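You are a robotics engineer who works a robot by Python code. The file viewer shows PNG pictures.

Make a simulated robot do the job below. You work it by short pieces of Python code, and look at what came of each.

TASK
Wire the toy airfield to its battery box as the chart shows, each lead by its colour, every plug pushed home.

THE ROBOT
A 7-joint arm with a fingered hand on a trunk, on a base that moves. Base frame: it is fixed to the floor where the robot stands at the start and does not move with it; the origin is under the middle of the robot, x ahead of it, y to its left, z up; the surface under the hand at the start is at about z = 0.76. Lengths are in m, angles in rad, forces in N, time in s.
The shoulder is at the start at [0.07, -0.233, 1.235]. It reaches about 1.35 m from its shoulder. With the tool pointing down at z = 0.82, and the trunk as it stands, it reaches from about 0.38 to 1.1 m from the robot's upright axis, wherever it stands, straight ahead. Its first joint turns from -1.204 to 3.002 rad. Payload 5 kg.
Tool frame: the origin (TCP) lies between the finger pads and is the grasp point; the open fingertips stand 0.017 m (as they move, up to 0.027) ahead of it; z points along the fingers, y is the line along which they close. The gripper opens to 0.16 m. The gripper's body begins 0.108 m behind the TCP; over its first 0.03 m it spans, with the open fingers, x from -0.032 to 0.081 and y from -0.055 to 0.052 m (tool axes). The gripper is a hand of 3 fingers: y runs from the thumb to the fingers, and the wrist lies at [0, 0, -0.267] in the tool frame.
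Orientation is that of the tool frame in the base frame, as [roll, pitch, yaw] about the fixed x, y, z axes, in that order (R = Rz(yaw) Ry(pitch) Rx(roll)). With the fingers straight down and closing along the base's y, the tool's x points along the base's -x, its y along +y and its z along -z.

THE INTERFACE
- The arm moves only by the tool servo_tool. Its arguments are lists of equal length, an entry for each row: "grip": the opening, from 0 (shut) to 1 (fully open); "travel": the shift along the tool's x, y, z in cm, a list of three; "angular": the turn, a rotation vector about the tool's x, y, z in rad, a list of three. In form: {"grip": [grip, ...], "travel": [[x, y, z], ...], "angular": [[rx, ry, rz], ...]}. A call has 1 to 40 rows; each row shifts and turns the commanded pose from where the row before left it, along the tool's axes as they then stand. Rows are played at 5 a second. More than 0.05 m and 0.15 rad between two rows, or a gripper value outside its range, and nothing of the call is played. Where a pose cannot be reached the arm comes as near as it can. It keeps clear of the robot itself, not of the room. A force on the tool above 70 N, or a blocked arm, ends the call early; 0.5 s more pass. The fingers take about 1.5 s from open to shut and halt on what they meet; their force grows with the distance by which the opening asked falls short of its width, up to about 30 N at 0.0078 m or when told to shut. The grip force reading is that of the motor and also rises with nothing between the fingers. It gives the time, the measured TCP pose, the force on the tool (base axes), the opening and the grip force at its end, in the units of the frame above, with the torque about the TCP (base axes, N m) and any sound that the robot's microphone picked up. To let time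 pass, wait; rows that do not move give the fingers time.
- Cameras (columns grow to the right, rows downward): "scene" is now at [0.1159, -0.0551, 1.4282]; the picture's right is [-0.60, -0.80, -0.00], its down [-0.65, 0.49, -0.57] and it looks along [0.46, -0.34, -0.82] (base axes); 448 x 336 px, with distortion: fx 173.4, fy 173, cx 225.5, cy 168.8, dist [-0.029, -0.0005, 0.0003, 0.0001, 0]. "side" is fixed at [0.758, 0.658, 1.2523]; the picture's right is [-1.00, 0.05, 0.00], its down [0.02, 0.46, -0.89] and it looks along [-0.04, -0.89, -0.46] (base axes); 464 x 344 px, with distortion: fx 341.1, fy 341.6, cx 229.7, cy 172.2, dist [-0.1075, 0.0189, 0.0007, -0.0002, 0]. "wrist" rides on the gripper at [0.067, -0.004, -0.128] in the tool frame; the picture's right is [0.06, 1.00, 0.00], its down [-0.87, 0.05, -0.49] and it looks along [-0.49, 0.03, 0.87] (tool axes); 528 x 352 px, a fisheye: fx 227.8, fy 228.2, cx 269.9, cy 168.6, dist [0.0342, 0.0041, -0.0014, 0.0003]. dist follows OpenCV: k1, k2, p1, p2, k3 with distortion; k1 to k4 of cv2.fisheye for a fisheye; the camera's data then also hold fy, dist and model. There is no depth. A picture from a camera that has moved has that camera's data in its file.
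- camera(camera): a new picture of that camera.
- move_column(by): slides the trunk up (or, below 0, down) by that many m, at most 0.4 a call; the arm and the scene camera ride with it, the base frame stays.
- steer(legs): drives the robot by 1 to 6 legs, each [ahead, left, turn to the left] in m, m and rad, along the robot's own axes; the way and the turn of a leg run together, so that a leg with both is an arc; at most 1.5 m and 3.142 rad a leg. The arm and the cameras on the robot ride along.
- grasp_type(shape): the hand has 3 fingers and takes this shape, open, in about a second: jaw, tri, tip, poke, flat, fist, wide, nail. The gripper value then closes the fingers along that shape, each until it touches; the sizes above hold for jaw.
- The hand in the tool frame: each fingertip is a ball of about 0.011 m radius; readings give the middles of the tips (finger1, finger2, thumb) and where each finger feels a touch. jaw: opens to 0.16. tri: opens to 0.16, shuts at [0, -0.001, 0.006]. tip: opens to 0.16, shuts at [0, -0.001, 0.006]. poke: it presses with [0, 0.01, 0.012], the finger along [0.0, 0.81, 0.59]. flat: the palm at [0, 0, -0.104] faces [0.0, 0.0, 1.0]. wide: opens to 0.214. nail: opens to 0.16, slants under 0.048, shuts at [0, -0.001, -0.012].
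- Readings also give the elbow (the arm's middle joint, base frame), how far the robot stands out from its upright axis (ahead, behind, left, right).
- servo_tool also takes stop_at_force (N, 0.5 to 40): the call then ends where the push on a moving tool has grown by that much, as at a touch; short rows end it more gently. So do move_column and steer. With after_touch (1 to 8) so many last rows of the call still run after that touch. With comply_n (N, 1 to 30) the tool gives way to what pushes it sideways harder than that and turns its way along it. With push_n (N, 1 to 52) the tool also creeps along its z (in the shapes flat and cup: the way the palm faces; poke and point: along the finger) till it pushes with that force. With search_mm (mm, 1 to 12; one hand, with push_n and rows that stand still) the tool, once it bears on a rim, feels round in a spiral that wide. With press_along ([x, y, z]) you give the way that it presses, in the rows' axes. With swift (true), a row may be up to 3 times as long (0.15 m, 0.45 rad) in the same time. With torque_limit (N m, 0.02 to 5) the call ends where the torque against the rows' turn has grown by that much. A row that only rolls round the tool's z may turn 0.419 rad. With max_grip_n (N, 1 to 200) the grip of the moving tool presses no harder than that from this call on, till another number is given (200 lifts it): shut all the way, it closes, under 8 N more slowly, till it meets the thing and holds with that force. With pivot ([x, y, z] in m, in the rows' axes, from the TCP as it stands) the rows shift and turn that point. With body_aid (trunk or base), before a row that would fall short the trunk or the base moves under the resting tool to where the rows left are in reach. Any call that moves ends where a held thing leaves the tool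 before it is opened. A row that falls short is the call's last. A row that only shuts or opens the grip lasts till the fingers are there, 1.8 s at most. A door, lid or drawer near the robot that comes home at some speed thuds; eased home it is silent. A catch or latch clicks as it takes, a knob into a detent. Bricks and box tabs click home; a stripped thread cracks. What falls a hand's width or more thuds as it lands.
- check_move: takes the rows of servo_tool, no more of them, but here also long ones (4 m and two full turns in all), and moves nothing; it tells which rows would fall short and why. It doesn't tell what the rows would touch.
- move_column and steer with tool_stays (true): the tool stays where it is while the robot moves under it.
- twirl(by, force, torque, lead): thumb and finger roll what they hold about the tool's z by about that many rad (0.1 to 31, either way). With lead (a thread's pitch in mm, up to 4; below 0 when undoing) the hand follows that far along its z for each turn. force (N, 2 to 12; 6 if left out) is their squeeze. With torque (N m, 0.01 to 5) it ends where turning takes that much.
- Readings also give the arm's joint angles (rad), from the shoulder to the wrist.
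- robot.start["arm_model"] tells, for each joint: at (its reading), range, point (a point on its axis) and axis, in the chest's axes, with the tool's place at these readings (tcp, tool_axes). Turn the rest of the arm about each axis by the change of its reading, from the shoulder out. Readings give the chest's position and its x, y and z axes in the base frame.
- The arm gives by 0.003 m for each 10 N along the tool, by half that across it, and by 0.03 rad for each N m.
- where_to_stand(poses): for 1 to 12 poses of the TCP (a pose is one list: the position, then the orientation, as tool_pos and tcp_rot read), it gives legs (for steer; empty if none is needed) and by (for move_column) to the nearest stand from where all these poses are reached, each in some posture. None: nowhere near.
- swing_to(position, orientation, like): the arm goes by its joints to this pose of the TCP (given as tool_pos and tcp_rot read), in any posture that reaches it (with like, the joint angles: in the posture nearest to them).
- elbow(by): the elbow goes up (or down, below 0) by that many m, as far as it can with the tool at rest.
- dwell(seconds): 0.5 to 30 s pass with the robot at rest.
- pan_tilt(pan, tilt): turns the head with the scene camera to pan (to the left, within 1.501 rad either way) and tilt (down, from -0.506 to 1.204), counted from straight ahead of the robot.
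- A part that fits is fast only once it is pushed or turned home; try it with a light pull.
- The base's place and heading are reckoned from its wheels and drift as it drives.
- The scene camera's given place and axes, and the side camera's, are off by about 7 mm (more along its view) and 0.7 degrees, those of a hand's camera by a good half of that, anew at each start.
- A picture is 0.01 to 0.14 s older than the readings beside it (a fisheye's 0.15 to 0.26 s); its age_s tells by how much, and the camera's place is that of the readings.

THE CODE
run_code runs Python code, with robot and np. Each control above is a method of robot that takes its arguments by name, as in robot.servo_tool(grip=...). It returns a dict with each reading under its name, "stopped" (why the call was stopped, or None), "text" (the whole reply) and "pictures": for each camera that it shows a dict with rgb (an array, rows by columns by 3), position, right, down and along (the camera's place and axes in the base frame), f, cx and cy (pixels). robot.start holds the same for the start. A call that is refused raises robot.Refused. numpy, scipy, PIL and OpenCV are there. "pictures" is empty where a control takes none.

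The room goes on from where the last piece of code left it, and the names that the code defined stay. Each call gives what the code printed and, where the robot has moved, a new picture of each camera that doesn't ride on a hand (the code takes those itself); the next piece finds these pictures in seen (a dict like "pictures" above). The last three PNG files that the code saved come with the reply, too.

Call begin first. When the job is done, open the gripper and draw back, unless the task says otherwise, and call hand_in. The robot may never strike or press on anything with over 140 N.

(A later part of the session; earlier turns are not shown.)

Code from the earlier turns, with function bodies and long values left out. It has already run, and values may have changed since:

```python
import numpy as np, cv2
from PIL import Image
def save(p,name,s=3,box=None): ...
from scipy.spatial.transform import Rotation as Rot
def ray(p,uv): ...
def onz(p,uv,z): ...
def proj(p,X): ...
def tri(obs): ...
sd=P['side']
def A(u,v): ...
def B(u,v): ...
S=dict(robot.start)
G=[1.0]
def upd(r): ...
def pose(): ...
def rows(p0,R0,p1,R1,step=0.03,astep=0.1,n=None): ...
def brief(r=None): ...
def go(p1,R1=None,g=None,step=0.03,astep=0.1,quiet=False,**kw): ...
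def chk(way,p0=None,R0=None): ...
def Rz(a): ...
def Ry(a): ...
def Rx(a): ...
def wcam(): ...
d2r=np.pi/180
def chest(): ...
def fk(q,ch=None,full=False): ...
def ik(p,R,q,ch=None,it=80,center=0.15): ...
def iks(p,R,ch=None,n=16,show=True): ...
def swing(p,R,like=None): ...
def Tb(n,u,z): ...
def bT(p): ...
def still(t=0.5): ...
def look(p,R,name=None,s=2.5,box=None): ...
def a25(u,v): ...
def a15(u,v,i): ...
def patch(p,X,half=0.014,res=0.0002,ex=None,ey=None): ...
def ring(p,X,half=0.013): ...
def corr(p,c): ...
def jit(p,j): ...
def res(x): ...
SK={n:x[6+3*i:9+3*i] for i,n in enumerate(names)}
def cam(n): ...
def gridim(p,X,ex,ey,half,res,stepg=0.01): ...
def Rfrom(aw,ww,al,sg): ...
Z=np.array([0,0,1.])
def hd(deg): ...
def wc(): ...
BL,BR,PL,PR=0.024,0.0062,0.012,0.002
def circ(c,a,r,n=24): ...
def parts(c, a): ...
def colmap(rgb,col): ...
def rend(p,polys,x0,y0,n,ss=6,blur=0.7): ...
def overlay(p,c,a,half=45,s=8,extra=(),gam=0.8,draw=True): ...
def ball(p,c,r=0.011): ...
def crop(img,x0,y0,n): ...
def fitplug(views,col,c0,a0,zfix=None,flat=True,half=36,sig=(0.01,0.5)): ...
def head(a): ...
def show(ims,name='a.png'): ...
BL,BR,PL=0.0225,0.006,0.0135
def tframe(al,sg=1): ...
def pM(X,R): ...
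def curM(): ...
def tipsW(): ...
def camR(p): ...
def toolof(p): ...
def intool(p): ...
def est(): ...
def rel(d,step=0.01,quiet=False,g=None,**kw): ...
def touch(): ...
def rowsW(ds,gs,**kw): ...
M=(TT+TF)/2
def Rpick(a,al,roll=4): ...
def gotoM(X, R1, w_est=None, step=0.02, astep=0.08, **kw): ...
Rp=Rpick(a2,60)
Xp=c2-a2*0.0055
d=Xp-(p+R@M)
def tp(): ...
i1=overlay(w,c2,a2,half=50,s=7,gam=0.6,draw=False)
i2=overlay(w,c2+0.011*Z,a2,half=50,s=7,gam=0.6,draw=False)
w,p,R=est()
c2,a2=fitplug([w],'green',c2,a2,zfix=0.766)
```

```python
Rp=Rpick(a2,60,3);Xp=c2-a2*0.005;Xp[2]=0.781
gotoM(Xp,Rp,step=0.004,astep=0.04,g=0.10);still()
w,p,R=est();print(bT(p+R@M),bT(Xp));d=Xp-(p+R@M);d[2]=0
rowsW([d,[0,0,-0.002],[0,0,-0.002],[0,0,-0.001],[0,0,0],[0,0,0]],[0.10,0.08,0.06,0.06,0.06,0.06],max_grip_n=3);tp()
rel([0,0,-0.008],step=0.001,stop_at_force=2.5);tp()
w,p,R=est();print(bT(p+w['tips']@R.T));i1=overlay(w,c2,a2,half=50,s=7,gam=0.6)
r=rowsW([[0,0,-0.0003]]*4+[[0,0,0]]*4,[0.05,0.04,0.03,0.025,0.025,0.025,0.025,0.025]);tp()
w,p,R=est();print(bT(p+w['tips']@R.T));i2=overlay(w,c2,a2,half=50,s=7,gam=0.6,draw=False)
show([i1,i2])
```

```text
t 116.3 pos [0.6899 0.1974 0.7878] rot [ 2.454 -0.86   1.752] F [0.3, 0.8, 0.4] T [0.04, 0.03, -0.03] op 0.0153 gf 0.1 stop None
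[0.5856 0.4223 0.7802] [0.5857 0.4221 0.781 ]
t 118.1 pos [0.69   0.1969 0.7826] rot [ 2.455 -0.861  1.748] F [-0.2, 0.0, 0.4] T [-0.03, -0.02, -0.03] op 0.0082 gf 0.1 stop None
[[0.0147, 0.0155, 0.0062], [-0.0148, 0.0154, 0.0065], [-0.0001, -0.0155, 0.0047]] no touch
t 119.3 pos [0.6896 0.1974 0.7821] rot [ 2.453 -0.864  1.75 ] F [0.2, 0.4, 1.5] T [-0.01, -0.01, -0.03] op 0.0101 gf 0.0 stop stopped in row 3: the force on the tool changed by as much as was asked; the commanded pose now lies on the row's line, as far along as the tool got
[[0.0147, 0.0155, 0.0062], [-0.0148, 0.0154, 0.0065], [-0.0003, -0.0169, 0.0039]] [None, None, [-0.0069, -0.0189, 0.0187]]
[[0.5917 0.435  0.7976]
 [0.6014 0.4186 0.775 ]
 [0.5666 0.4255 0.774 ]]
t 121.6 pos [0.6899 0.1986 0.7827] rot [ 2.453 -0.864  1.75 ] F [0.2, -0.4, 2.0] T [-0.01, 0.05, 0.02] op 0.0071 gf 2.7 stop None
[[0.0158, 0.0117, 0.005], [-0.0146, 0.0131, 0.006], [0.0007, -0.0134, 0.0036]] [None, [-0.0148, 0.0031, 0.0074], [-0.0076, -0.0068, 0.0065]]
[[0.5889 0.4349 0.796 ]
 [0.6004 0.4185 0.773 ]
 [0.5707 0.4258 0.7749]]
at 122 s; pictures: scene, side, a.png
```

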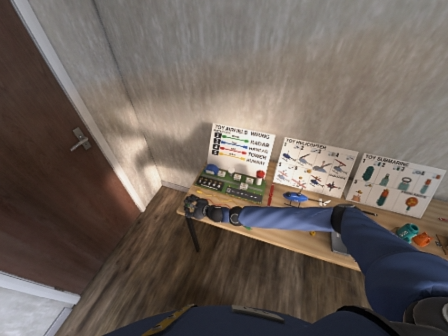

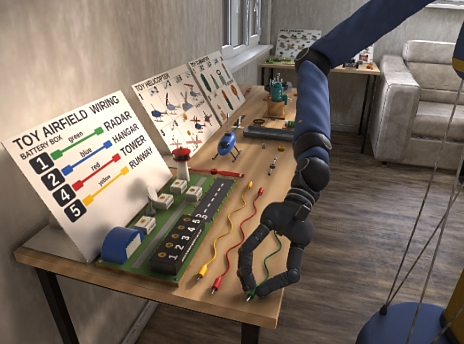

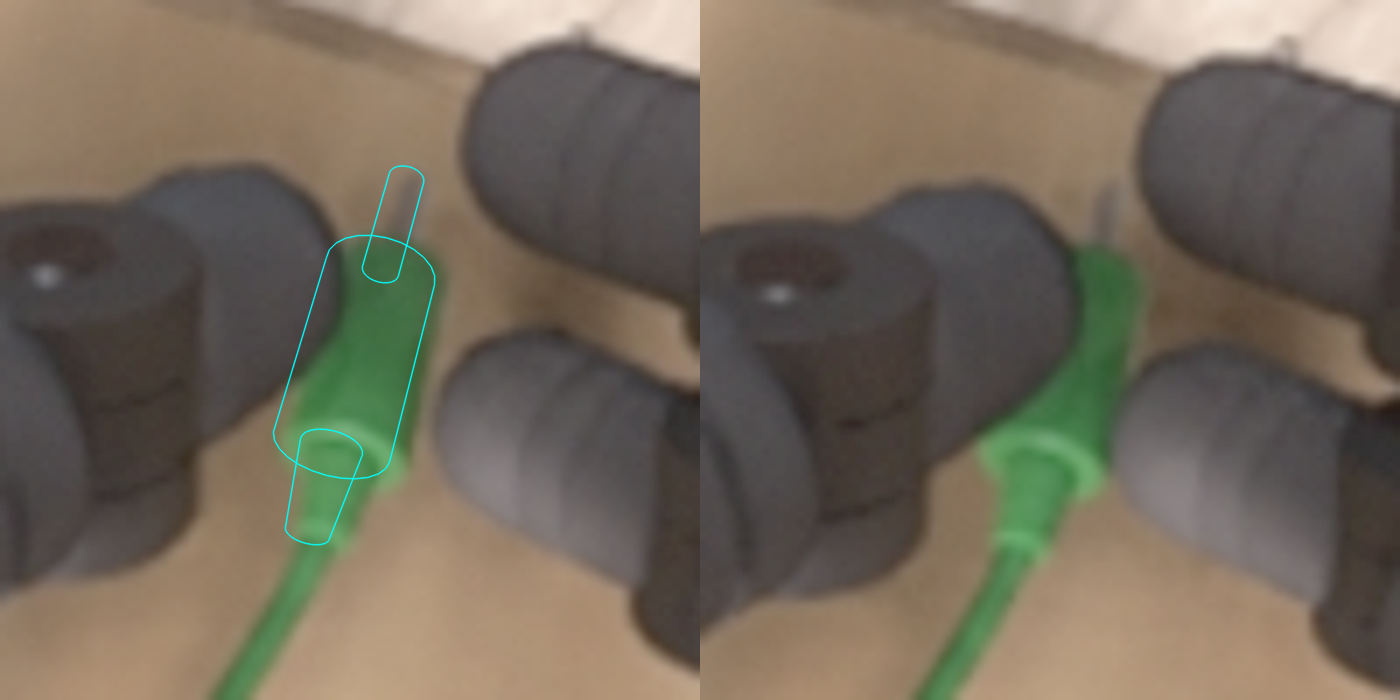

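```python
rel([0,0,0.015],step=0.002);tp();still(1.0);tp()
w,p,R=est();i2=overlay(w,c2+0.014*Z,a2,half=50,s=7,gam=0.6,draw=False)
show([i2]);save(cam('side'),'b.png',8,(190,220,330,330))
```

```text
t 122.9 pos [0.6897 0.1973 0.7867] rot [ 2.453 -0.864  1.75 ] F [-0.1, 0.2, -0.2] T [0.01, 0.0, 0.02] op 0.0044 gf 0.0 stop stopped in row 5: the held thing left the tool; the commanded pose is now the measured one
[[0.0154, 0.0127, 0.0055], [-0.0149, 0.0135, 0.0074], [0.0, -0.0145, 0.0051]] no touch
[[0.0152, 0.0131, 0.0074], [-0.0149, 0.0135, 0.0074], [0.0, -0.0145, 0.0051]] no touch
at 124 s; pictures: scene, side, a.png, b.png
```

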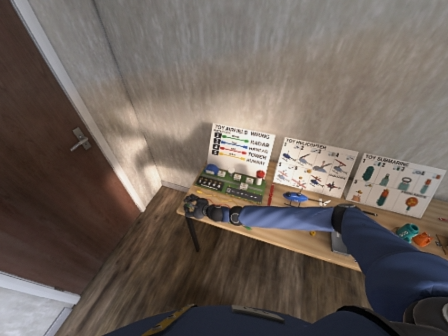

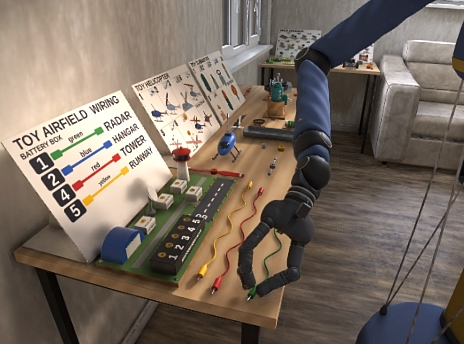

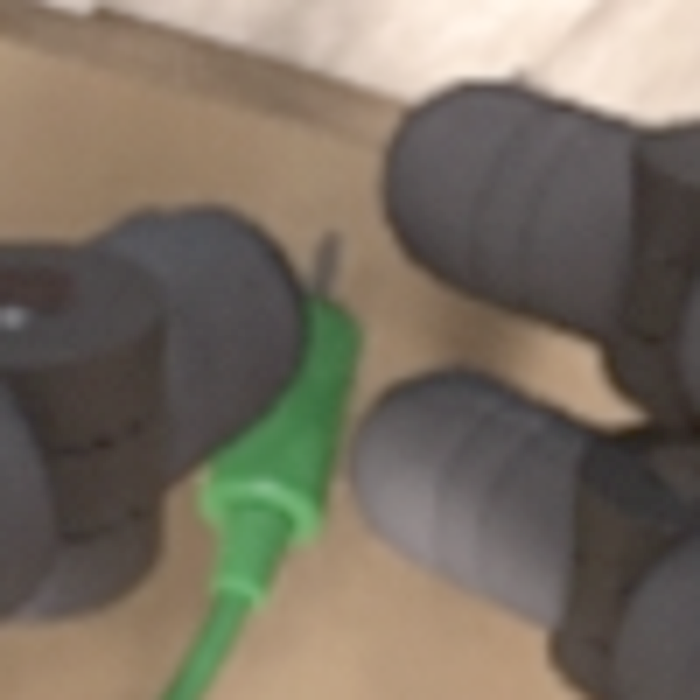

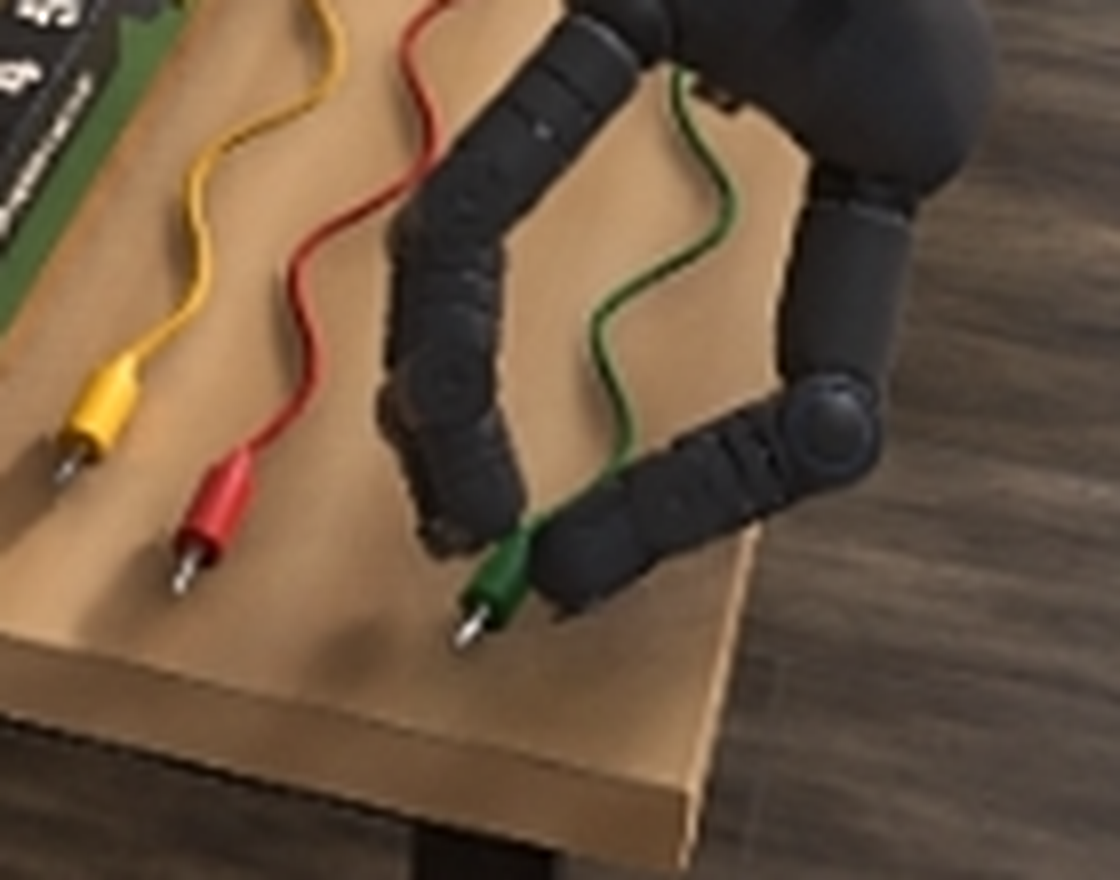

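```python
rowsW([[0,0,0.001]]*3+[[0,0,0.02]]*4,[0.06,0.1,0.14,0.14,0.14,0.14,0.14])
def Rv(a):   # vertical hand, pin towards -x
    x=-np.array([a[0],a[1],0.]);x/=np.linalg.norm(x);z=-Z;return np.stack([x,np.cross(z,x),z],1)
def Rh(h,tilt=0):  # level hand pointing along heading h, camera up, tipped down by tilt
    f=hd(h);t=tilt*d2r;z=f*np.cos(t)-Z*np.sin(t);x=f*np.sin(t)+Z*np.cos(t);return np.stack([x,np.cross(z,x),z],1)
cp,cR=chest()
for dz in (0,-0.15):
  ch=(cp+[0,0,dz],cR)
  for nm,p_,R_ in [('pickL',Tb(.59,.42,.76),Rv(hd(76))),('pickR',Tb(.575,.06,.76),Rv(hd(-90))),
     ('s1 h0',SK['s1']+.03*Z,Rh(0,10)),('s1 h45',SK['s1']+.03*Z,Rh(45,10)),('s5 h45',SK['s5']+.03*Z,Rh(45,10)),('s5 h-40',SK['s5']+.03*Z,Rh(-40,10)),('radar h40',SK['radar']+.03*Z,Rh(40,10)),('tower h-20',SK['tower']+.03*Z,Rh(-20,10))]:
    print(dz,nm);iks(p_,R_,ch,n=8)
print(S['joint angles'])
```

```text
t 125.8 pos [0.69   0.197  0.8686] rot [ 2.454 -0.86   1.747] F [0.2, 0.3, 0.5] T [0.02, -0.03, 0.02] op 0.022 gf 0.1 stop None
0 pickL
[ 1.36 -0.02 -1.98  1.33 -1.13 -0.11  0.4 ] 0.33 [ 0.62 -0.18  1.3 ]
[ 0.33 -0.2  -0.58  1.45  0.08 -1.83 -2.01] 0.17 [ 0.28 -0.1   0.93]
0 pickR
[-0.02  0.16 -0.36  2.    0.38 -1.96  0.36] 0.05 [ 0.1  -0.3   0.88]
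0 s1 h0
[ 1.13 -0.   -2.05  1.29 -0.36 -1.72 -2.18] 0.29 [ 0.57 -0.19  1.18]
[ 1.1  -0.02 -1.96  1.24 -0.76 -1.73 -1.87] 0.28 [ 0.57 -0.18  1.17]
[ 0.3  -0.25 -0.82  1.15  1.18 -0.21  1.63] 0.15 [ 0.26 -0.07  0.93]
[ 1.14 -0.1  -2.39  1.17  1.09 -1.75  2.94] 0.06 [ 0.57 -0.15  1.18]
0 s1 h45
[ 0.23  0.17 -0.73  1.53  0.21 -0.26  1.84] 0.57 [ 0.22 -0.3   0.9 ]
0 s5 h45
[ 0.25  0.46 -0.89  1.68  0.31 -0.27  2.06] 0.83 [ 0.22 -0.45  0.94]
0 s5 h-40
0 radar h40
[ 0.17  0.39 -0.54  1.58  0.08 -0.18  2.  ] 0.79 [ 0.19 -0.42  0.92]
0 tower h-20
[ 0.2  -0.14 -0.42  1.36  1.14 -0.14  1.53] 0.26 [ 0.22 -0.14  0.9 ]
[ 1.02  0.38 -1.77  1.43 -0.68 -1.86 -1.93] 0.14 [ 0.52 -0.41  1.15]
-0.15 pickL
[ 1.64 -0.02 -2.03  1.54 -1.11  0.08  0.58] 0.36 [ 0.63 -0.19  1.31]
-0.15 pickR
[ 1.69  0.59 -2.15  2.17 -1.08 -0.2  -2.86] 0.14 [ 0.55 -0.52  1.32]
-0.15 s1 h0
[ 1.14  0.11 -1.72  1.52 -0.71 -1.87 -2.16] 0.14 [ 0.58 -0.25  1.05]
[ 0.31 -0.28 -0.78  1.45  1.23 -0.3   1.31] 0.12 [ 0.26 -0.05  0.79]
[ 1.4  -0.05 -2.35  1.49  0.97 -1.91  3.  ] 0.0 [ 0.62 -0.18  1.16]
-0.15 s1 h45
[ 0.29  0.2  -0.72  1.78  0.19 -0.54  1.85] 0.6 [ 0.25 -0.32  0.76]
-0.15 s5 h45
[ 0.44  0.6  -1.03  1.93  0.36 -0.55  2.19] 0.58 [ 0.29 -0.52  0.86]
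[ 0.2   0.41 -0.65  1.94  0.11 -0.52  1.99] 0.57 [ 0.21 -0.43  0.78]
-0.15 s5 h-40
-0.15 radar h40
[ 0.42  0.66 -0.88  1.83  0.25 -0.47  2.29] 0.69 [ 0.28 -0.55  0.88]
[ 0.25  0.49 -0.56  1.83  0.05 -0.45  2.12] 0.68 [ 0.23 -0.48  0.81]
[ 0.13  0.24 -0.24  1.83 -0.19 -0.46  1.9 ] 0.64 [ 0.18 -0.36  0.75]
-0.15 tower h-20
[ 0.22 -0.18 -0.4   1.64  1.19 -0.25  1.22] 0.22 [ 0.23 -0.11  0.76]
[ 1.08  0.51 -1.64  1.71 -0.52 -1.96 -2.27] 0.04 [ 0.52 -0.47  1.04]
[0.859, 0.531, -1.592, 1.904, -0.024, -0.614, 2.11]
at 126 s; pictures: scene, side
```

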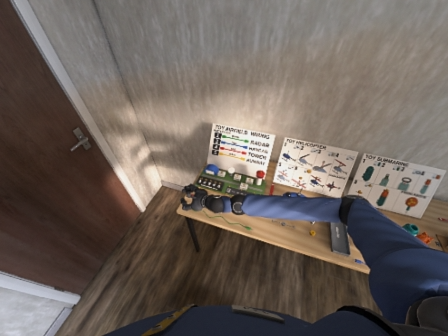

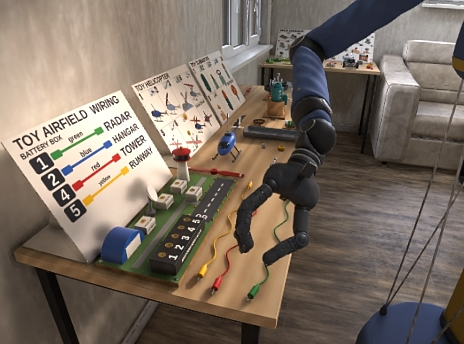

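```python
upd(robot.move_column(by=0.08));brief();print(S['trunk travel left (down, up)'])
def Rc(h): return Rv(-hd(h))   # vertical hand, camera towards heading h
Xg=Tb(.59,.42,.86)
way=[(Xg,Rc(76)),(Xg,Rc(170)),(Xg,Rc(256)),(Xg-0.1*Z,Rc(256)),(Xg,Rc(256)),(Tb(.65,.38,.88),Rc(150)),(Tb(.68,.38,.88),Rc(45)),(Tb(.72,.38,.88),Rh(45,10)),(SK['s1']+.025*Z,Rh(45,10))]
chk(way[:5]);chk([way[0]]+way[5:])
def simpath(way,q=None,ch=None,show=True):
    q=np.array(S['joint angles']) if q is None else q
    p0,R0=fk(q,ch)
    for p1,R1 in way:
        rv=Rot.from_matrix(R0.T@R1).as_rotvec();n=max(2,int(max(np.linalg.norm(rv)/0.2,np.linalg.norm(p1-p0)/0.06)));mm=9;ee=0
        for i in range(1,n+1):
            q,e,m,pts=ik(p0+(p1-p0)*i/n,R0@Rot.from_rotvec(rv*i/n).as_matrix(),q,ch,it=16);mm=min(mm,m);ee=max(ee,e)
        p0,R0=np.array(p1),R1
        if show: print(np.round(q,2),'margin',round(mm,2),'err',round(ee,4),'elbow',np.round(bT(pts[3]),2))
    return q
simpath(way)
```

```text
t 127.3 pos [0.6902 0.1974 0.9475] rot [ 2.453 -0.862  1.75 ] F [-0.2, -0.6, -0.5] T [0.0, 0.01, 0.0] op 0.022 gf 0.0 stop None
[-0.905, 0.035]
18 would fall short: row 3, 4, 5, 6 (row 3: joint 5, 7 at its end (1 is at the shoulder); short by 0.006 m and 0.087 rad; another posture of the arm reaches the last pose; with body_aid the robot looks for a place from which the rows are in reach)
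fingertips at the last pose, as now bent (base frame): [[0.672, 0.192, 0.855], [0.689, 0.217, 0.855], [0.718, 0.179, 0.857]]
22 would fall short: row 3, 4, 5, 6, 14, 15, 16, 17, 18, 19 (row 3: joint 5, 7 at its end (1 is at the shoulder); short by 0.006 m and 0.087 rad; another posture of the arm reaches the last pose; with body_aid the robot looks for a place from which the rows are in reach)
fingertips at the last pose, as now bent (base frame): [[0.892, 0.11, 0.842], [0.887, 0.108, 0.813], [0.869, 0.149, 0.828]]
[ 0.96  0.01 -1.25  1.25 -1.47 -0.69  3.  ] margin 0.0 err 0.0948 elbow [ 0.57 -0.    1.2 ]
[ 1.4  -0.02 -1.98  1.37 -1.13 -0.09  1.93] margin 0.0 err 0.0444 elbow [0.65 0.04 1.4 ]
[ 1.42 -0.03 -2.02  1.37 -1.1  -0.06  0.45] margin 0.34 err 0.0 elbow [0.65 0.05 1.41]
[ 1.24 -0.05 -1.98  1.19 -1.09 -0.17  0.29] margin 0.35 err 0.0 elbow [0.62 0.05 1.32]
[ 1.38 -0.01 -1.95  1.36 -1.16 -0.12  0.41] margin 0.31 err 0.0 elbow [0.65 0.04 1.39]
[ 1.41  0.08 -1.94  1.37 -1.16 -0.08  2.18] margin 0.3 err 0.0 elbow [ 0.67 -0.01  1.41]
[ 0.76 -0.14 -0.51  1.05 -1.47 -1.33  3.  ] margin 0.0 err 0.1426 elbow [0.49 0.04 1.14]
[ 0.26  0.32 -1.    1.6   0.44 -0.27  1.98] margin 0.15 err 0.0 elbow [ 0.35 -0.28  1.  ]
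[ 0.32  0.21 -0.95  1.34  0.36 -0.14  2.01] margin 0.62 err 0.0 elbow [ 0.36 -0.21  1.  ]
at 127 s; pictures: scene, side
```

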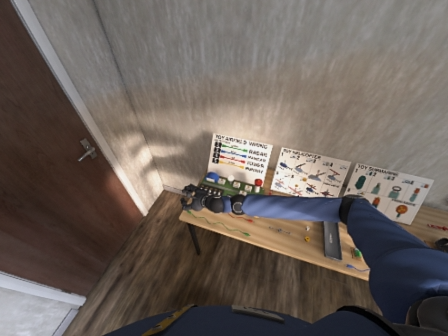

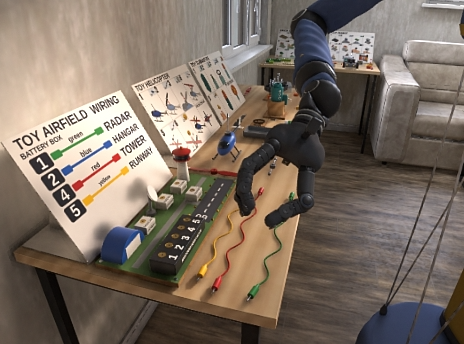

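```python
def alignz(R,z):
    ax=np.cross(R[:,2],z);s=np.linalg.norm(ax)
    return R if s<1e-6 else Rot.from_rotvec(ax/s*np.arctan2(s,R[:,2]@z)).as_matrix()@R
def turnway(R0,R1,X,h=50,t=50):
    Rm=Rh(h,t);A0=alignz(R0,Rm[:,2]);A1=alignz(R1,Rm[:,2])
    def ro(A):
        m=Rm.T@A;r=np.arctan2(m[1,0],m[0,0])   # roll from camera-up; j7 is about 2+r
        return r-2*np.pi if r>1.0 else r
    r0,r1=ro(A0),ro(A1);n=max(1,int(np.ceil(abs(r1-r0)/1.2)))
    return [(X,Rm@Rz(r0+(r1-r0)*i/n)) for i in range(n+1)]+[(X,R1)]
Xg=Tb(.62,.38,.88)
way=turnway(pose()[1],Rc(256),Xg)+[(Tb(.587,.427,.76),Rc(256))]
chk(way);q=simpath(way)
way2=[(Xg,Rc(256))]+turnway(Rc(256),Rh(45,10),Xg)+[(SK['s1']+.025*Z,Rh(45,10))]
simpath(way2,q)
```

```text
18 every row is in reach
fingertips at the last pose, as now bent (base frame): [[0.672, 0.199, 0.755], [0.688, 0.224, 0.755], [0.717, 0.187, 0.757]]
[ 0.73  0.43 -1.33  1.83 -0.52 -1.04  2.27] margin 0.63 err 0.0 elbow [ 0.55 -0.26  1.13]
[ 0.86  0.44 -1.49  1.83 -0.52 -1.    1.48] margin 0.69 err 0.0 elbow [ 0.59 -0.25  1.17]
[ 1.    0.42 -1.66  1.83 -0.51 -0.97  0.7 ] margin 0.69 err 0.0 elbow [ 0.63 -0.23  1.23]
[ 1.07  0.41 -1.75  1.83 -0.5  -0.95 -0.16] margin 0.69 err 0.0 elbow [ 0.65 -0.21  1.26]
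[ 1.36  0.09 -1.87  1.42 -1.23 -0.16  0.36] margin 0.24 err 0.0 elbow [ 0.67 -0.02  1.39]
[ 1.22 -0.05 -1.95  1.17 -1.11 -0.19  0.27] margin 0.32 err 0.0 elbow [0.61 0.05 1.31]
[ 1.42  0.07 -1.96  1.43 -1.16 -0.1   0.4 ] margin 0.31 err 0.0 elbow [ 0.67 -0.01  1.41]
[ 1.2   0.37 -1.91  1.83 -0.48 -0.91 -0.02] margin 0.45 err 0.0 elbow [ 0.67 -0.18  1.31]
[ 0.8   0.43 -1.42  1.83 -0.52 -1.02  0.44] margin 0.69 err 0.0 elbow [ 0.57 -0.25  1.15]
[ 0.52  0.37 -1.08  1.83 -0.48 -1.1   0.97] margin 0.68 err 0.0 elbow [ 0.47 -0.26  1.06]
[ 0.28  0.24 -0.81  1.83 -0.34 -1.16  1.44] margin 0.65 err 0.0 elbow [ 0.35 -0.23  0.99]
[ 0.11  0.07 -0.61  1.84 -0.11 -1.19  1.86] margin 0.47 err 0.0 elbow [ 0.24 -0.18  0.96]
[ 0.07  0.26 -0.93  1.71  0.46 -0.25  1.78] margin 0.62 err 0.0 elbow [ 0.24 -0.28  0.97]
[ 0.27  0.18 -0.85  1.35  0.3  -0.12  1.94] margin 0.58 err 0.0 elbow [ 0.33 -0.2   0.99]
at 127 s; pictures: scene, side
```

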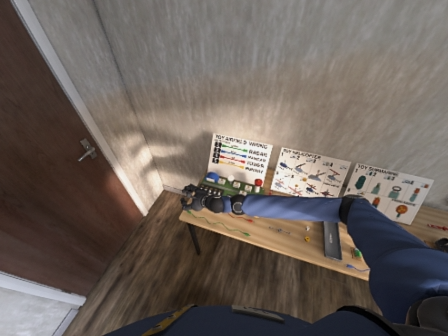

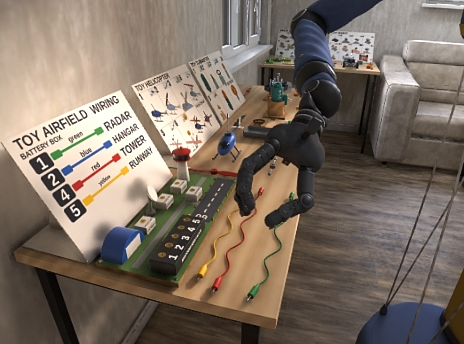

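```python
def run(way,step=0.03,astep=0.1,g=None,quiet=False,**kw):
    p0,R0=pose();T=[];Aa=[]
    if g is not None: G[0]=g
    for p1,R1 in way:
        t,a=rows(p0,R0,np.array(p1,float),R1,step,astep);T+=t;Aa+=a;p0,R0=np.array(p1,float),R1
    for i in range(0,len(T),40):
        r=upd(robot.servo_tool(grip=[G[0]]*len(T[i:i+40]),travel=T[i:i+40],angular=Aa[i:i+40],**kw))
        if r['stopped']: break
    if not quiet or r['stopped']: brief();print(S['joint angles'],np.round(bT(S['elbow']),2))
    return r
run(way[:-1],max_grip_n=200)
upd(robot.grasp_type(shape='nail'));G[0]=0.16
go(Tb(.587,.425,.79),Rc(256));still();tp()
w,p,R=est()
c2,a2=fitplug([w],'green',c2,a2,zfix=0.766);print(bT(c2),head(a2))
show([overlay(w,c2,a2,half=60,s=7,gam=0.6)])
```

```text
t 136.5 pos [0.7131 0.1452 0.8814] rot [ 3.138  0.003 -2.163] F [-0.3, 0.3, 0.3] T [-0.01, 0.0, -0.03] op 0.022 gf 0.1 stop None
[1.449, 0.058, -1.995, 1.452, -1.126, -0.077, 0.426] [ 0.67 -0.    1.43]
t 138.7 pos [0.6988 0.1984 0.7903] rot [ 3.142  0.002 -2.171] F [0.4, 0.3, 0.3] T [0.0, 0.0, 0.02] op 0.0938 gf 0.1 stop None
[[0.0152, 0.0257, -0.0119], [-0.0151, 0.0261, -0.0121], [0.0, -0.039, -0.0057]] no touch
[0.5852 0.4272 0.766 ] 77.12680269943306
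at 140 s; pictures: scene, side, a.png
```

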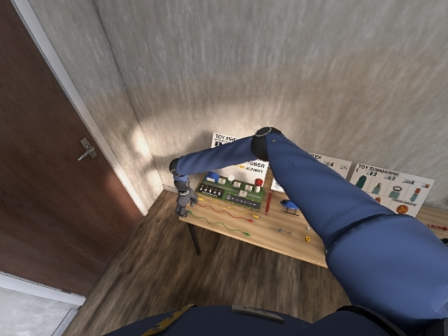

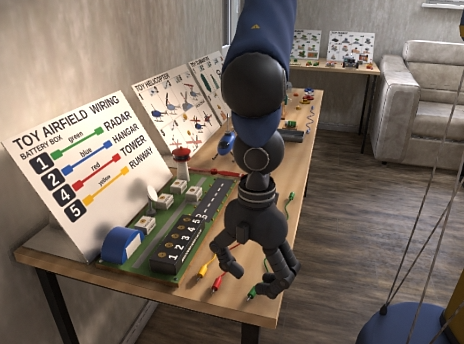

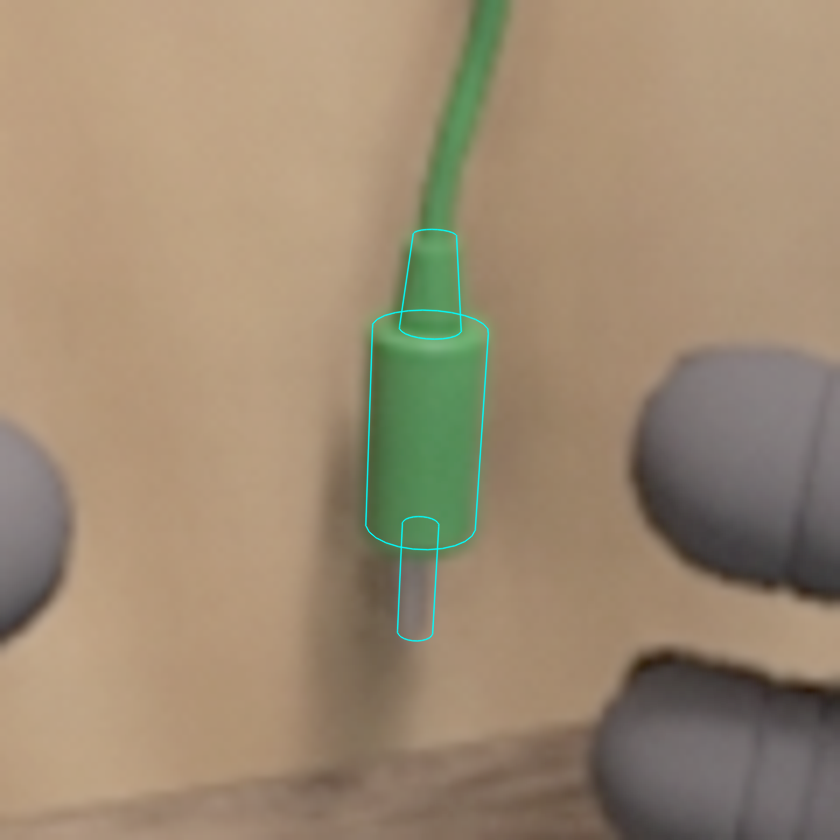

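```python
print(S['text'])
rowsW([[0,0,0]]*3,[0.16]*3);tp()
still(1);tp();print(S['opening'])
```

```text
time_s: 139.3
tool_pos: [0.6989, 0.1997, 0.7917]
tcp_rot: [3.142, 0.004, -2.171]
wrist_force: [0.3, 0.6, 0.9]
mean force: [0.01, 0.11, -0.04]
ft_torque: [-0.02, -0.01, 0.0]
opening: 0.0461
gripper_force: 0.1
shape: nail
fingertips: [[0.0152, 0.0257, -0.0119], [-0.0151, 0.0261, -0.0121], [0.0, -0.039, -0.0057]]
joint angles: [1.33, -0.066, -2.046, 1.265, -1.063, -0.105, 0.393]
elbow: [0.607, -0.1648, 1.3608]
trunk travel left (down, up): [-0.905, 0.035]
robot x, y, heading: [0.0007, -0.0017, -0.001]
stands out: [0.786, 0.28, 0.28, 0.308]
chest position: [0.0089, -0.0008, 1.5117]
chest axes: [[1.0, 0.0001, -0.0051], [-0.0001, 1.0, 0.0008], [0.0051, -0.0008, 1.0]]
head pan, tilt: [0.0, 0.801]
t 140.7 pos [0.6989 0.1995 0.7917] rot [ 3.142  0.004 -2.171] F [-0.4, 0.3, 0.1] T [0.01, -0.03, 0.05] op 0.0258 gf 0.0 stop None
[[0.0151, 0.0232, -0.0124], [-0.0146, 0.0234, -0.0106], [-0.0002, -0.0248, -0.0133]] no touch
[[0.0151, 0.0232, -0.0124], [-0.0145, 0.023, -0.0118], [0.0002, -0.0251, -0.0141]] no touch
0.0259
at 142 s; pictures: scene, side
```

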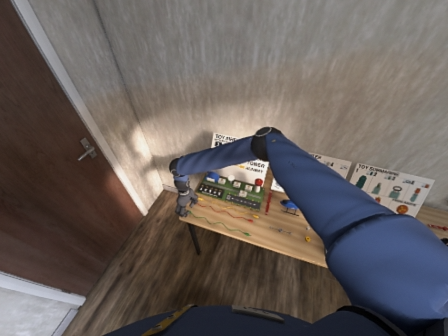

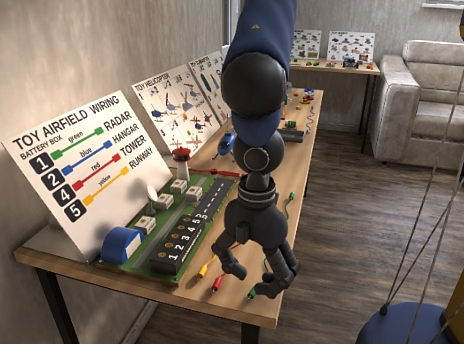

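```python
def gotoT(X,R1,step=0.02,astep=0.08,**kw):
    w,p,R=est();p0,R0=pose();dR=R1@R.T
    return go(p0+(np.array(X)-p),dR@R0,step=step,astep=astep,**kw)
def toolplug(w,c,a):
    p,R=toolof(w);return R.T@(c-p),R.T@a
def nailpick(col,c,a,s=0.008,g=0.15,f=5):
    R1=Rv(a);X=c-a*s+R1[:,1]*0.001;X[2]=0.776
    gotoT(X,R1,step=0.01,astep=0.05,g=g,quiet=True);still()
    w,p,R=est();c,a=fitplug([w],col,c,a,zfix=0.766);print('plug',bT(c),head(a),toolplug(w,c,a))
    R1=Rv(a);X=c-a*s+R1[:,1]*0.001;X[2]=0.765
    gotoT(X,R1,step=0.004,astep=0.03,quiet=True);still()
    w,p,R=est();c,a=fitplug([w],col,c,a,zfix=0.766);print('plug',bT(c),head(a),toolplug(w,c,a));i1=overlay(w,c,a,half=50,s=7,gam=0.6)
    rowsW([[0,0,0]]*6,[g]*6,push_n=3);tp()
    return c,a,i1
c2,a2,i1=nailpick('green',c2,a2)
show([i1])
```

```text
plug [0.5854 0.4262 0.766 ] 76.90594297086214 (array([-0.0086, -0.0016,  0.0079]), array([-0.9999, -0.0093,  0.0036]))
plug [0.5856 0.427  0.766 ] 77.3772279959608 (array([-0.0089, -0.0011,  0.0004]), array([-1.    ,  0.0078, -0.0041]))
t 146.6 pos [0.6905 0.1937 0.761 ] rot [-3.14  -0.002 -2.149] F [0.2, 0.1, 0.2] T [0.04, 0.01, 0.01] op 0.0247 gf 0.1 stop None
[[0.015, 0.0216, -0.012], [-0.0152, 0.0229, -0.0125], [-0.0001, -0.0232, -0.0138]] no touch
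at 147 s; pictures: scene, side, a.png
```

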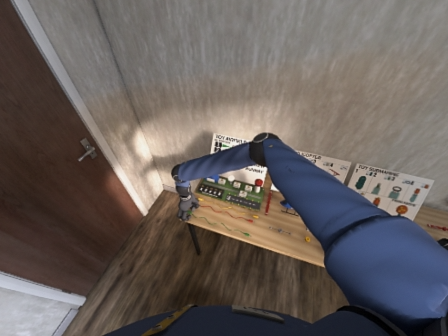

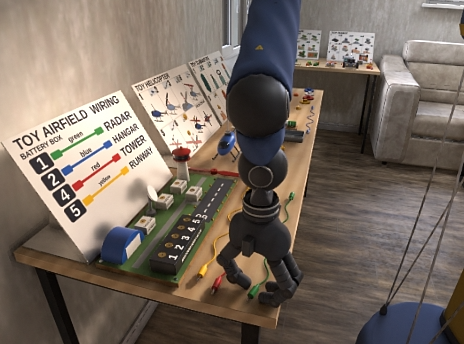

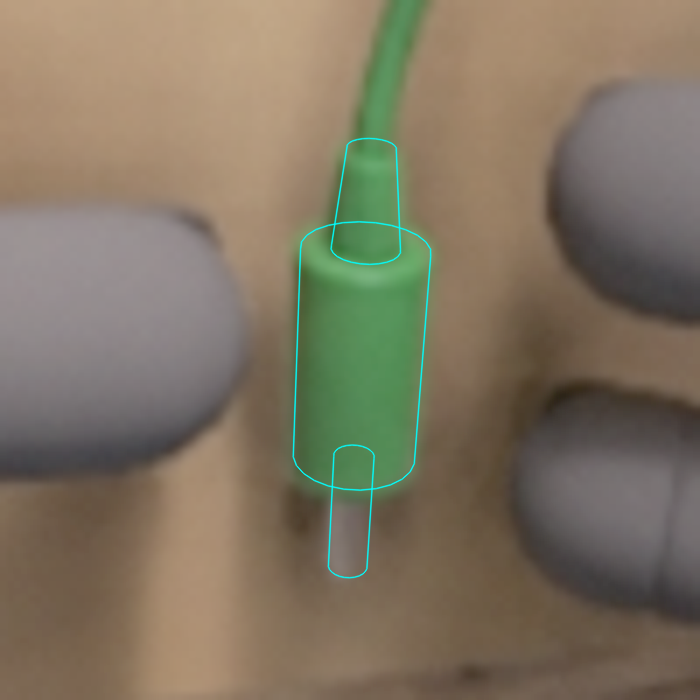

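```python
def parts(c,a):
    return [np.vstack([circ(c+a*BL/2,a,BR),circ(c-a*BL/2,a,BR)]),np.vstack([circ(c-a*BL/2,a,0.0032),circ(c-a*(BL/2+0.008),a,0.0023)]),np.vstack([circ(c+a*BL/2,a,PR),circ(c+a*(BL/2+PL),a,PR)])]
BL=0.022;PL=0.014
rowsW([[0,0,0]]*8,[0.15]*8,push_n=3);tp()
rowsW([[0,0,0]]*10,[0.0]*10,push_n=3,max_grip_n=5);tp()
w,p,R=est();i1=overlay(w,p+R@np.array([-0.008,0,-0.008]),None,half=50,s=7,gam=0.6)
rel([0,0,0.024],step=0.008);tp();still();tp()
w,p,R=est();i2=overlay(w,p+R@np.array([-0.008,0,-0.008]),None,half=50,s=7,gam=0.6)
show([i1,i2]);save(cam('side'),'b.png',8,(190,220,330,330))
```

```text
t 148.6 pos [0.6902 0.1942 0.7599] rot [-3.14  -0.001 -2.149] F [0.0, 0.0, 3.9] T [0.01, -0.03, 0.01] op 0.0236 gf 0.1 stop None
[[0.015, 0.0216, -0.012], [-0.0152, 0.0229, -0.0125], [0.0, -0.024, -0.0133]] [None, [-0.0156, 0.0171, -0.0009], [-0.0004, -0.0242, -0.0011]]
t 150.8 pos [0.6892 0.1945 0.7587] rot [-3.141 -0.001 -2.149] F [-0.2, 0.9, 2.6] T [0.03, -0.01, -0.03] op 0.0076 gf 5.1 stop None
[[0.0142, 0.0112, -0.0135], [-0.0144, 0.0129, -0.012], [0.0, -0.015, -0.0144]] [[0.0131, 0.0061, -0.0071], [-0.0145, 0.0081, -0.0068], [-0.0004, -0.0084, -0.0094]]
t 152.2 pos [0.6901 0.1925 0.7786] rot [-3.141 -0.002 -2.149] F [-0.1, 0.1, -0.2] T [0.03, 0.01, -0.03] op 0.0 gf 4.8 stop stopped in row 4: the held thing left the tool; the commanded pose is now the measured one
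[[0.0145, 0.0092, -0.0122], [-0.0147, 0.0086, -0.0122], [-0.0006, -0.0101, -0.013]] no touch
[[0.0151, 0.0061, -0.0117], [-0.0154, 0.0073, -0.0128], [-0.0009, -0.0086, -0.0137]] no touch
at 153 s; pictures: scene, side, a.png, b.png
```

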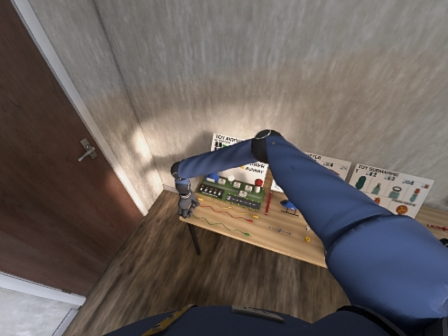

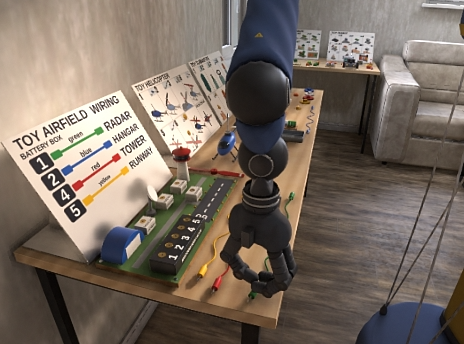

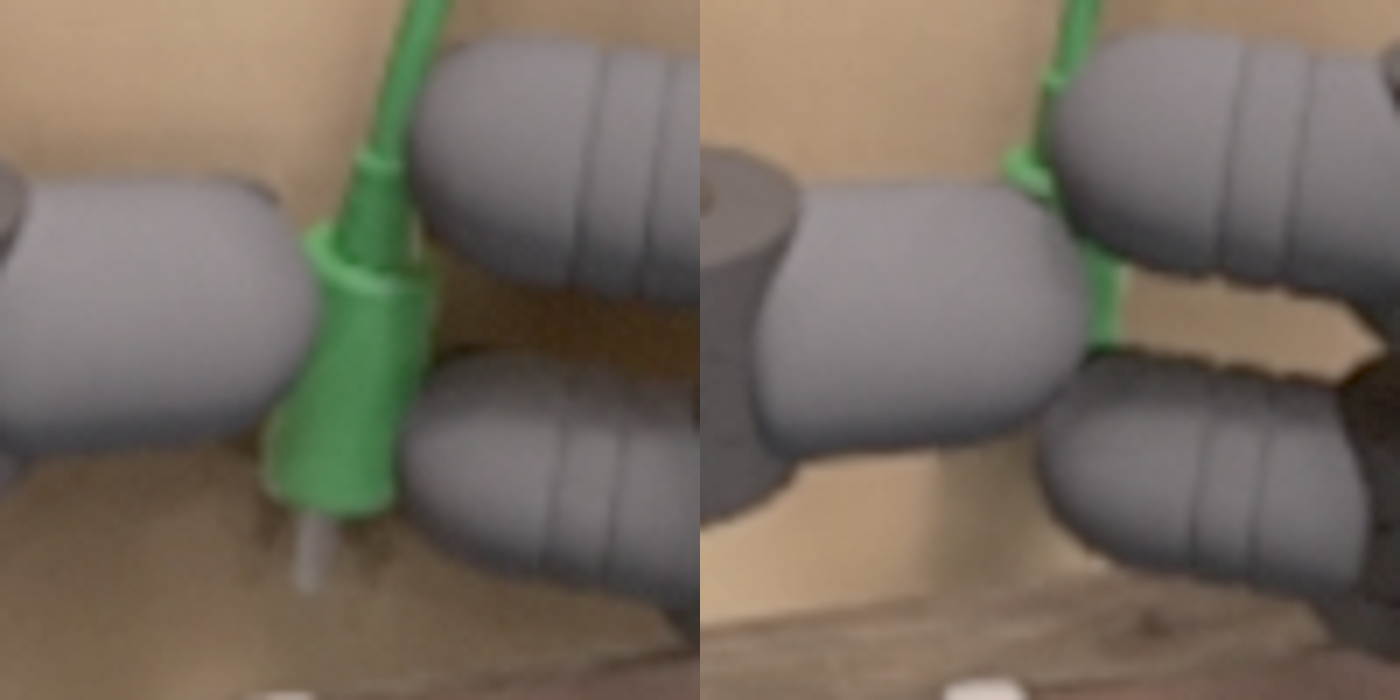

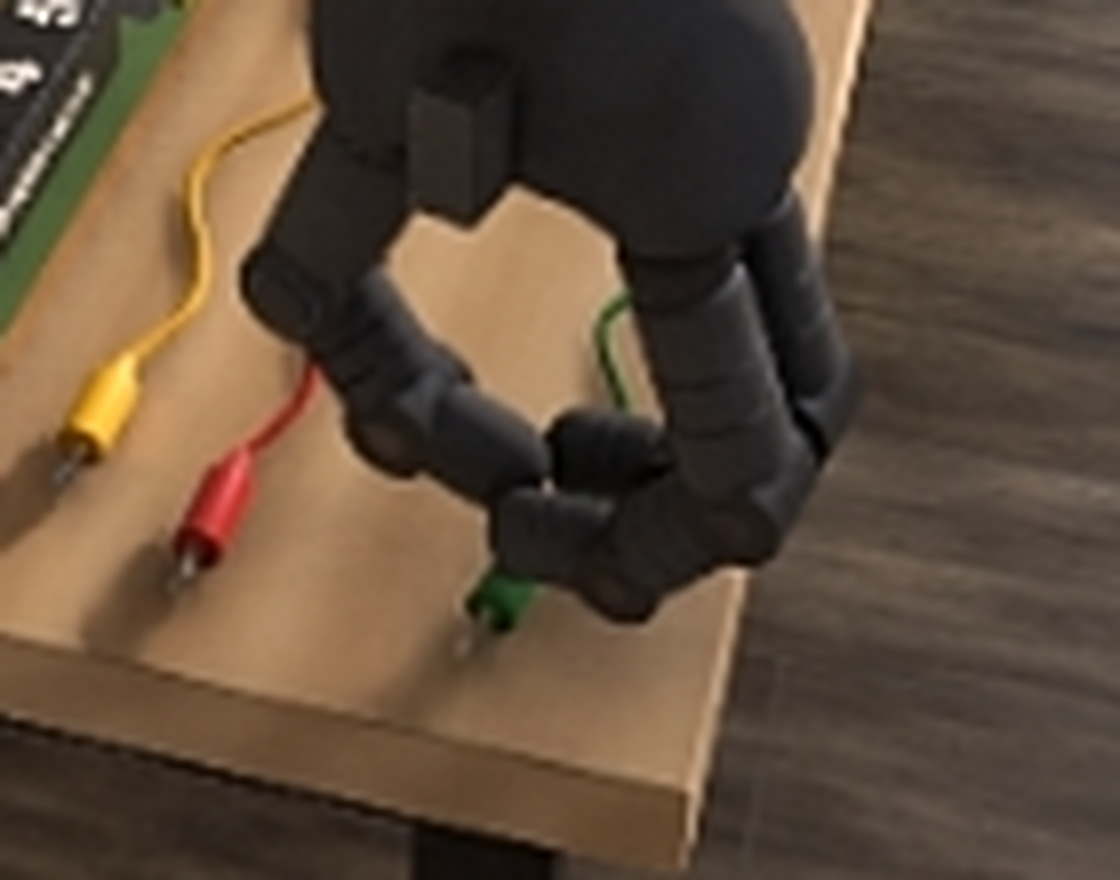

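```python
rel([0,0,0.12],step=0.03,g=0.075,quiet=True)
al=sd['along']/np.linalg.norm(sd['along']);dn=sd['down']-al*(sd['down']@al);dn/=np.linalg.norm(dn)
Rs=np.stack([al,np.cross(dn,al),dn],1);Xs=sd['position']+0.19*al+0.015*dn
chk([(Xs,Rs)])
```

```text
3 every row is in reach
fingertips at the last pose, as now bent (base frame): [[0.732, 0.481, 1.154], [0.732, 0.508, 1.168], [0.766, 0.492, 1.163]]
at 154 s; pictures: scene, side
```

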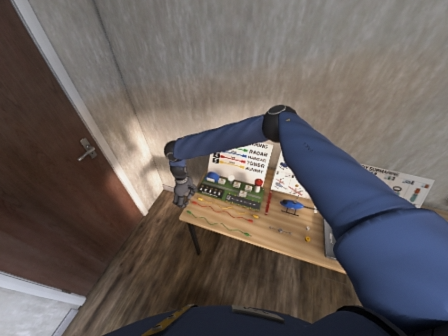

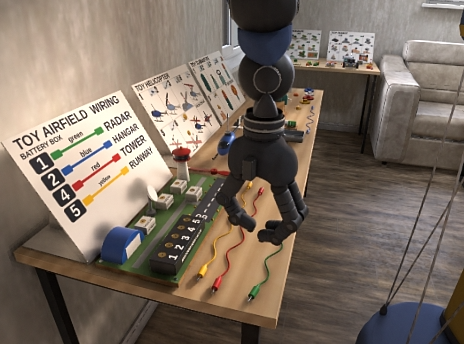

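```python
go(Xs,Rs,step=0.04);still()
ims=[]
def snap():
    s=cam('side');s['rgb']=(255*(s['rgb']/255.)**0.55).astype(np.uint8);p,R=pose()
    ims.append(gridim(s,p+R@np.array([0,0,-0.005]),R[:,1],R[:,2],0.052,0.0002));tp()
for shp,gs in [('nail',[0.075,0.25]),('tip',[0.075]),('jaw',[0.075,0.25]),('wide',[0.06])]:
    upd(robot.grasp_type(shape=shp))
    for g in gs:
        rowsW([[0,0,0]],[g]);rowsW([[0,0,0]]*3,[g]*3);still();snap()
Image.fromarray(np.vstack([np.hstack(ims[:3]),np.hstack(ims[3:6])])).save('a.png')
```

```text
t 156.9 pos [0.7501 0.4987 1.1528] rot [-3.14   0.473 -1.616] F [0.7, -0.2, -0.6] T [-0.02, 0.01, -0.02] op 0.0107 gf 0.0 stop None
t 161.7 pos [0.7499 0.4986 1.1525] rot [-3.14   0.475 -1.616] F [-1.5, -0.3, -1.3] T [0.02, 0.02, -0.01] op 0.0126 gf 0.1 stop None
t 162.4 pos [0.7499 0.4986 1.1526] rot [-3.14   0.475 -1.616] F [-0.1, 0.9, 0.5] T [0.0, 0.02, -0.02] op 0.0128 gf 0.1 stop None
[[0.0145, 0.017, -0.0117], [-0.0148, 0.0173, -0.0124], [-0.0005, -0.0182, -0.0144]] no touch
t 163.9 pos [0.7499 0.4986 1.1525] rot [-3.14   0.475 -1.616] F [0.2, -0.2, 0.2] T [-0.02, -0.02, 0.01] op 0.0392 gf 0.2 stop None
t 164.6 pos [0.7499 0.4986 1.1525] rot [-3.14   0.475 -1.616] F [0.0, -0.2, 0.3] T [0.02, 0.01, -0.01] op 0.0393 gf 0.0 stop None
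[[0.0148, 0.0314, -0.0121], [-0.0152, 0.0299, -0.0121], [0.0006, -0.0325, -0.0129]] no touch
t 169.1 pos [0.7499 0.4986 1.1525] rot [-3.14   0.475 -1.616] F [-0.6, -0.2, 0.0] T [0.0, -0.01, -0.01] op 0.0134 gf 0.2 stop None
t 169.9 pos [0.7499 0.4986 1.1525] rot [-3.14   0.475 -1.616] F [0.1, -1.5, 0.6] T [-0.02, 0.03, 0.0] op 0.011 gf 0.1 stop None
[[0.0147, 0.016, 0.0072], [-0.0151, 0.0162, 0.0058], [0.0012, -0.0178, 0.0048]] no touch
t 174.4 pos [0.7499 0.4986 1.1526] rot [-3.14   0.475 -1.616] F [-0.6, 0.1, 0.4] T [-0.01, -0.02, -0.01] op 0.0135 gf 0.0 stop None
t 175.2 pos [0.7499 0.4986 1.1525] rot [-3.14   0.475 -1.616] F [-0.1, 0.3, 0.0] T [0.0, -0.01, 0.04] op 0.0127 gf 0.0 stop None
[[0.0147, 0.0173, 0.0056], [-0.015, 0.016, 0.0068], [0.0007, -0.018, 0.0046]] no touch
t 176.5 pos [0.7499 0.4986 1.1525] rot [-3.14   0.475 -1.616] F [0.3, -0.3, 0.4] T [-0.02, 0.01, -0.03] op 0.0399 gf 0.1 stop None
t 177.2 pos [0.7499 0.4986 1.1525] rot [-3.14   0.475 -1.616] F [-0.1, -0.4, 0.3] T [-0.02, 0.0, 0.0] op 0.0401 gf 0.1 stop None
[[0.0152, 0.0305, 0.0068], [-0.0153, 0.03, 0.0059], [0.0002, -0.0315, 0.0045]] no touch
t 182.8 pos [0.7499 0.4986 1.1525] rot [-3.14   0.475 -1.616] F [0.3, 0.3, -0.3] T [0.0, 0.0, -0.02] op 0.0142 gf 0.0 stop None
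t 183.4 pos [0.7499 0.4986 1.1525] rot [-3.14   0.475 -1.616] F [-0.9, 0.3, 0.4] T [-0.02, 0.02, -0.02] op 0.0141 gf 0.2 stop None
[[0.0152, 0.0168, 0.0063], [-0.0149, 0.017, 0.0057], [0.0006, -0.019, 0.0048]] no touch
at 184 s; pictures: scene, side, a.png
```

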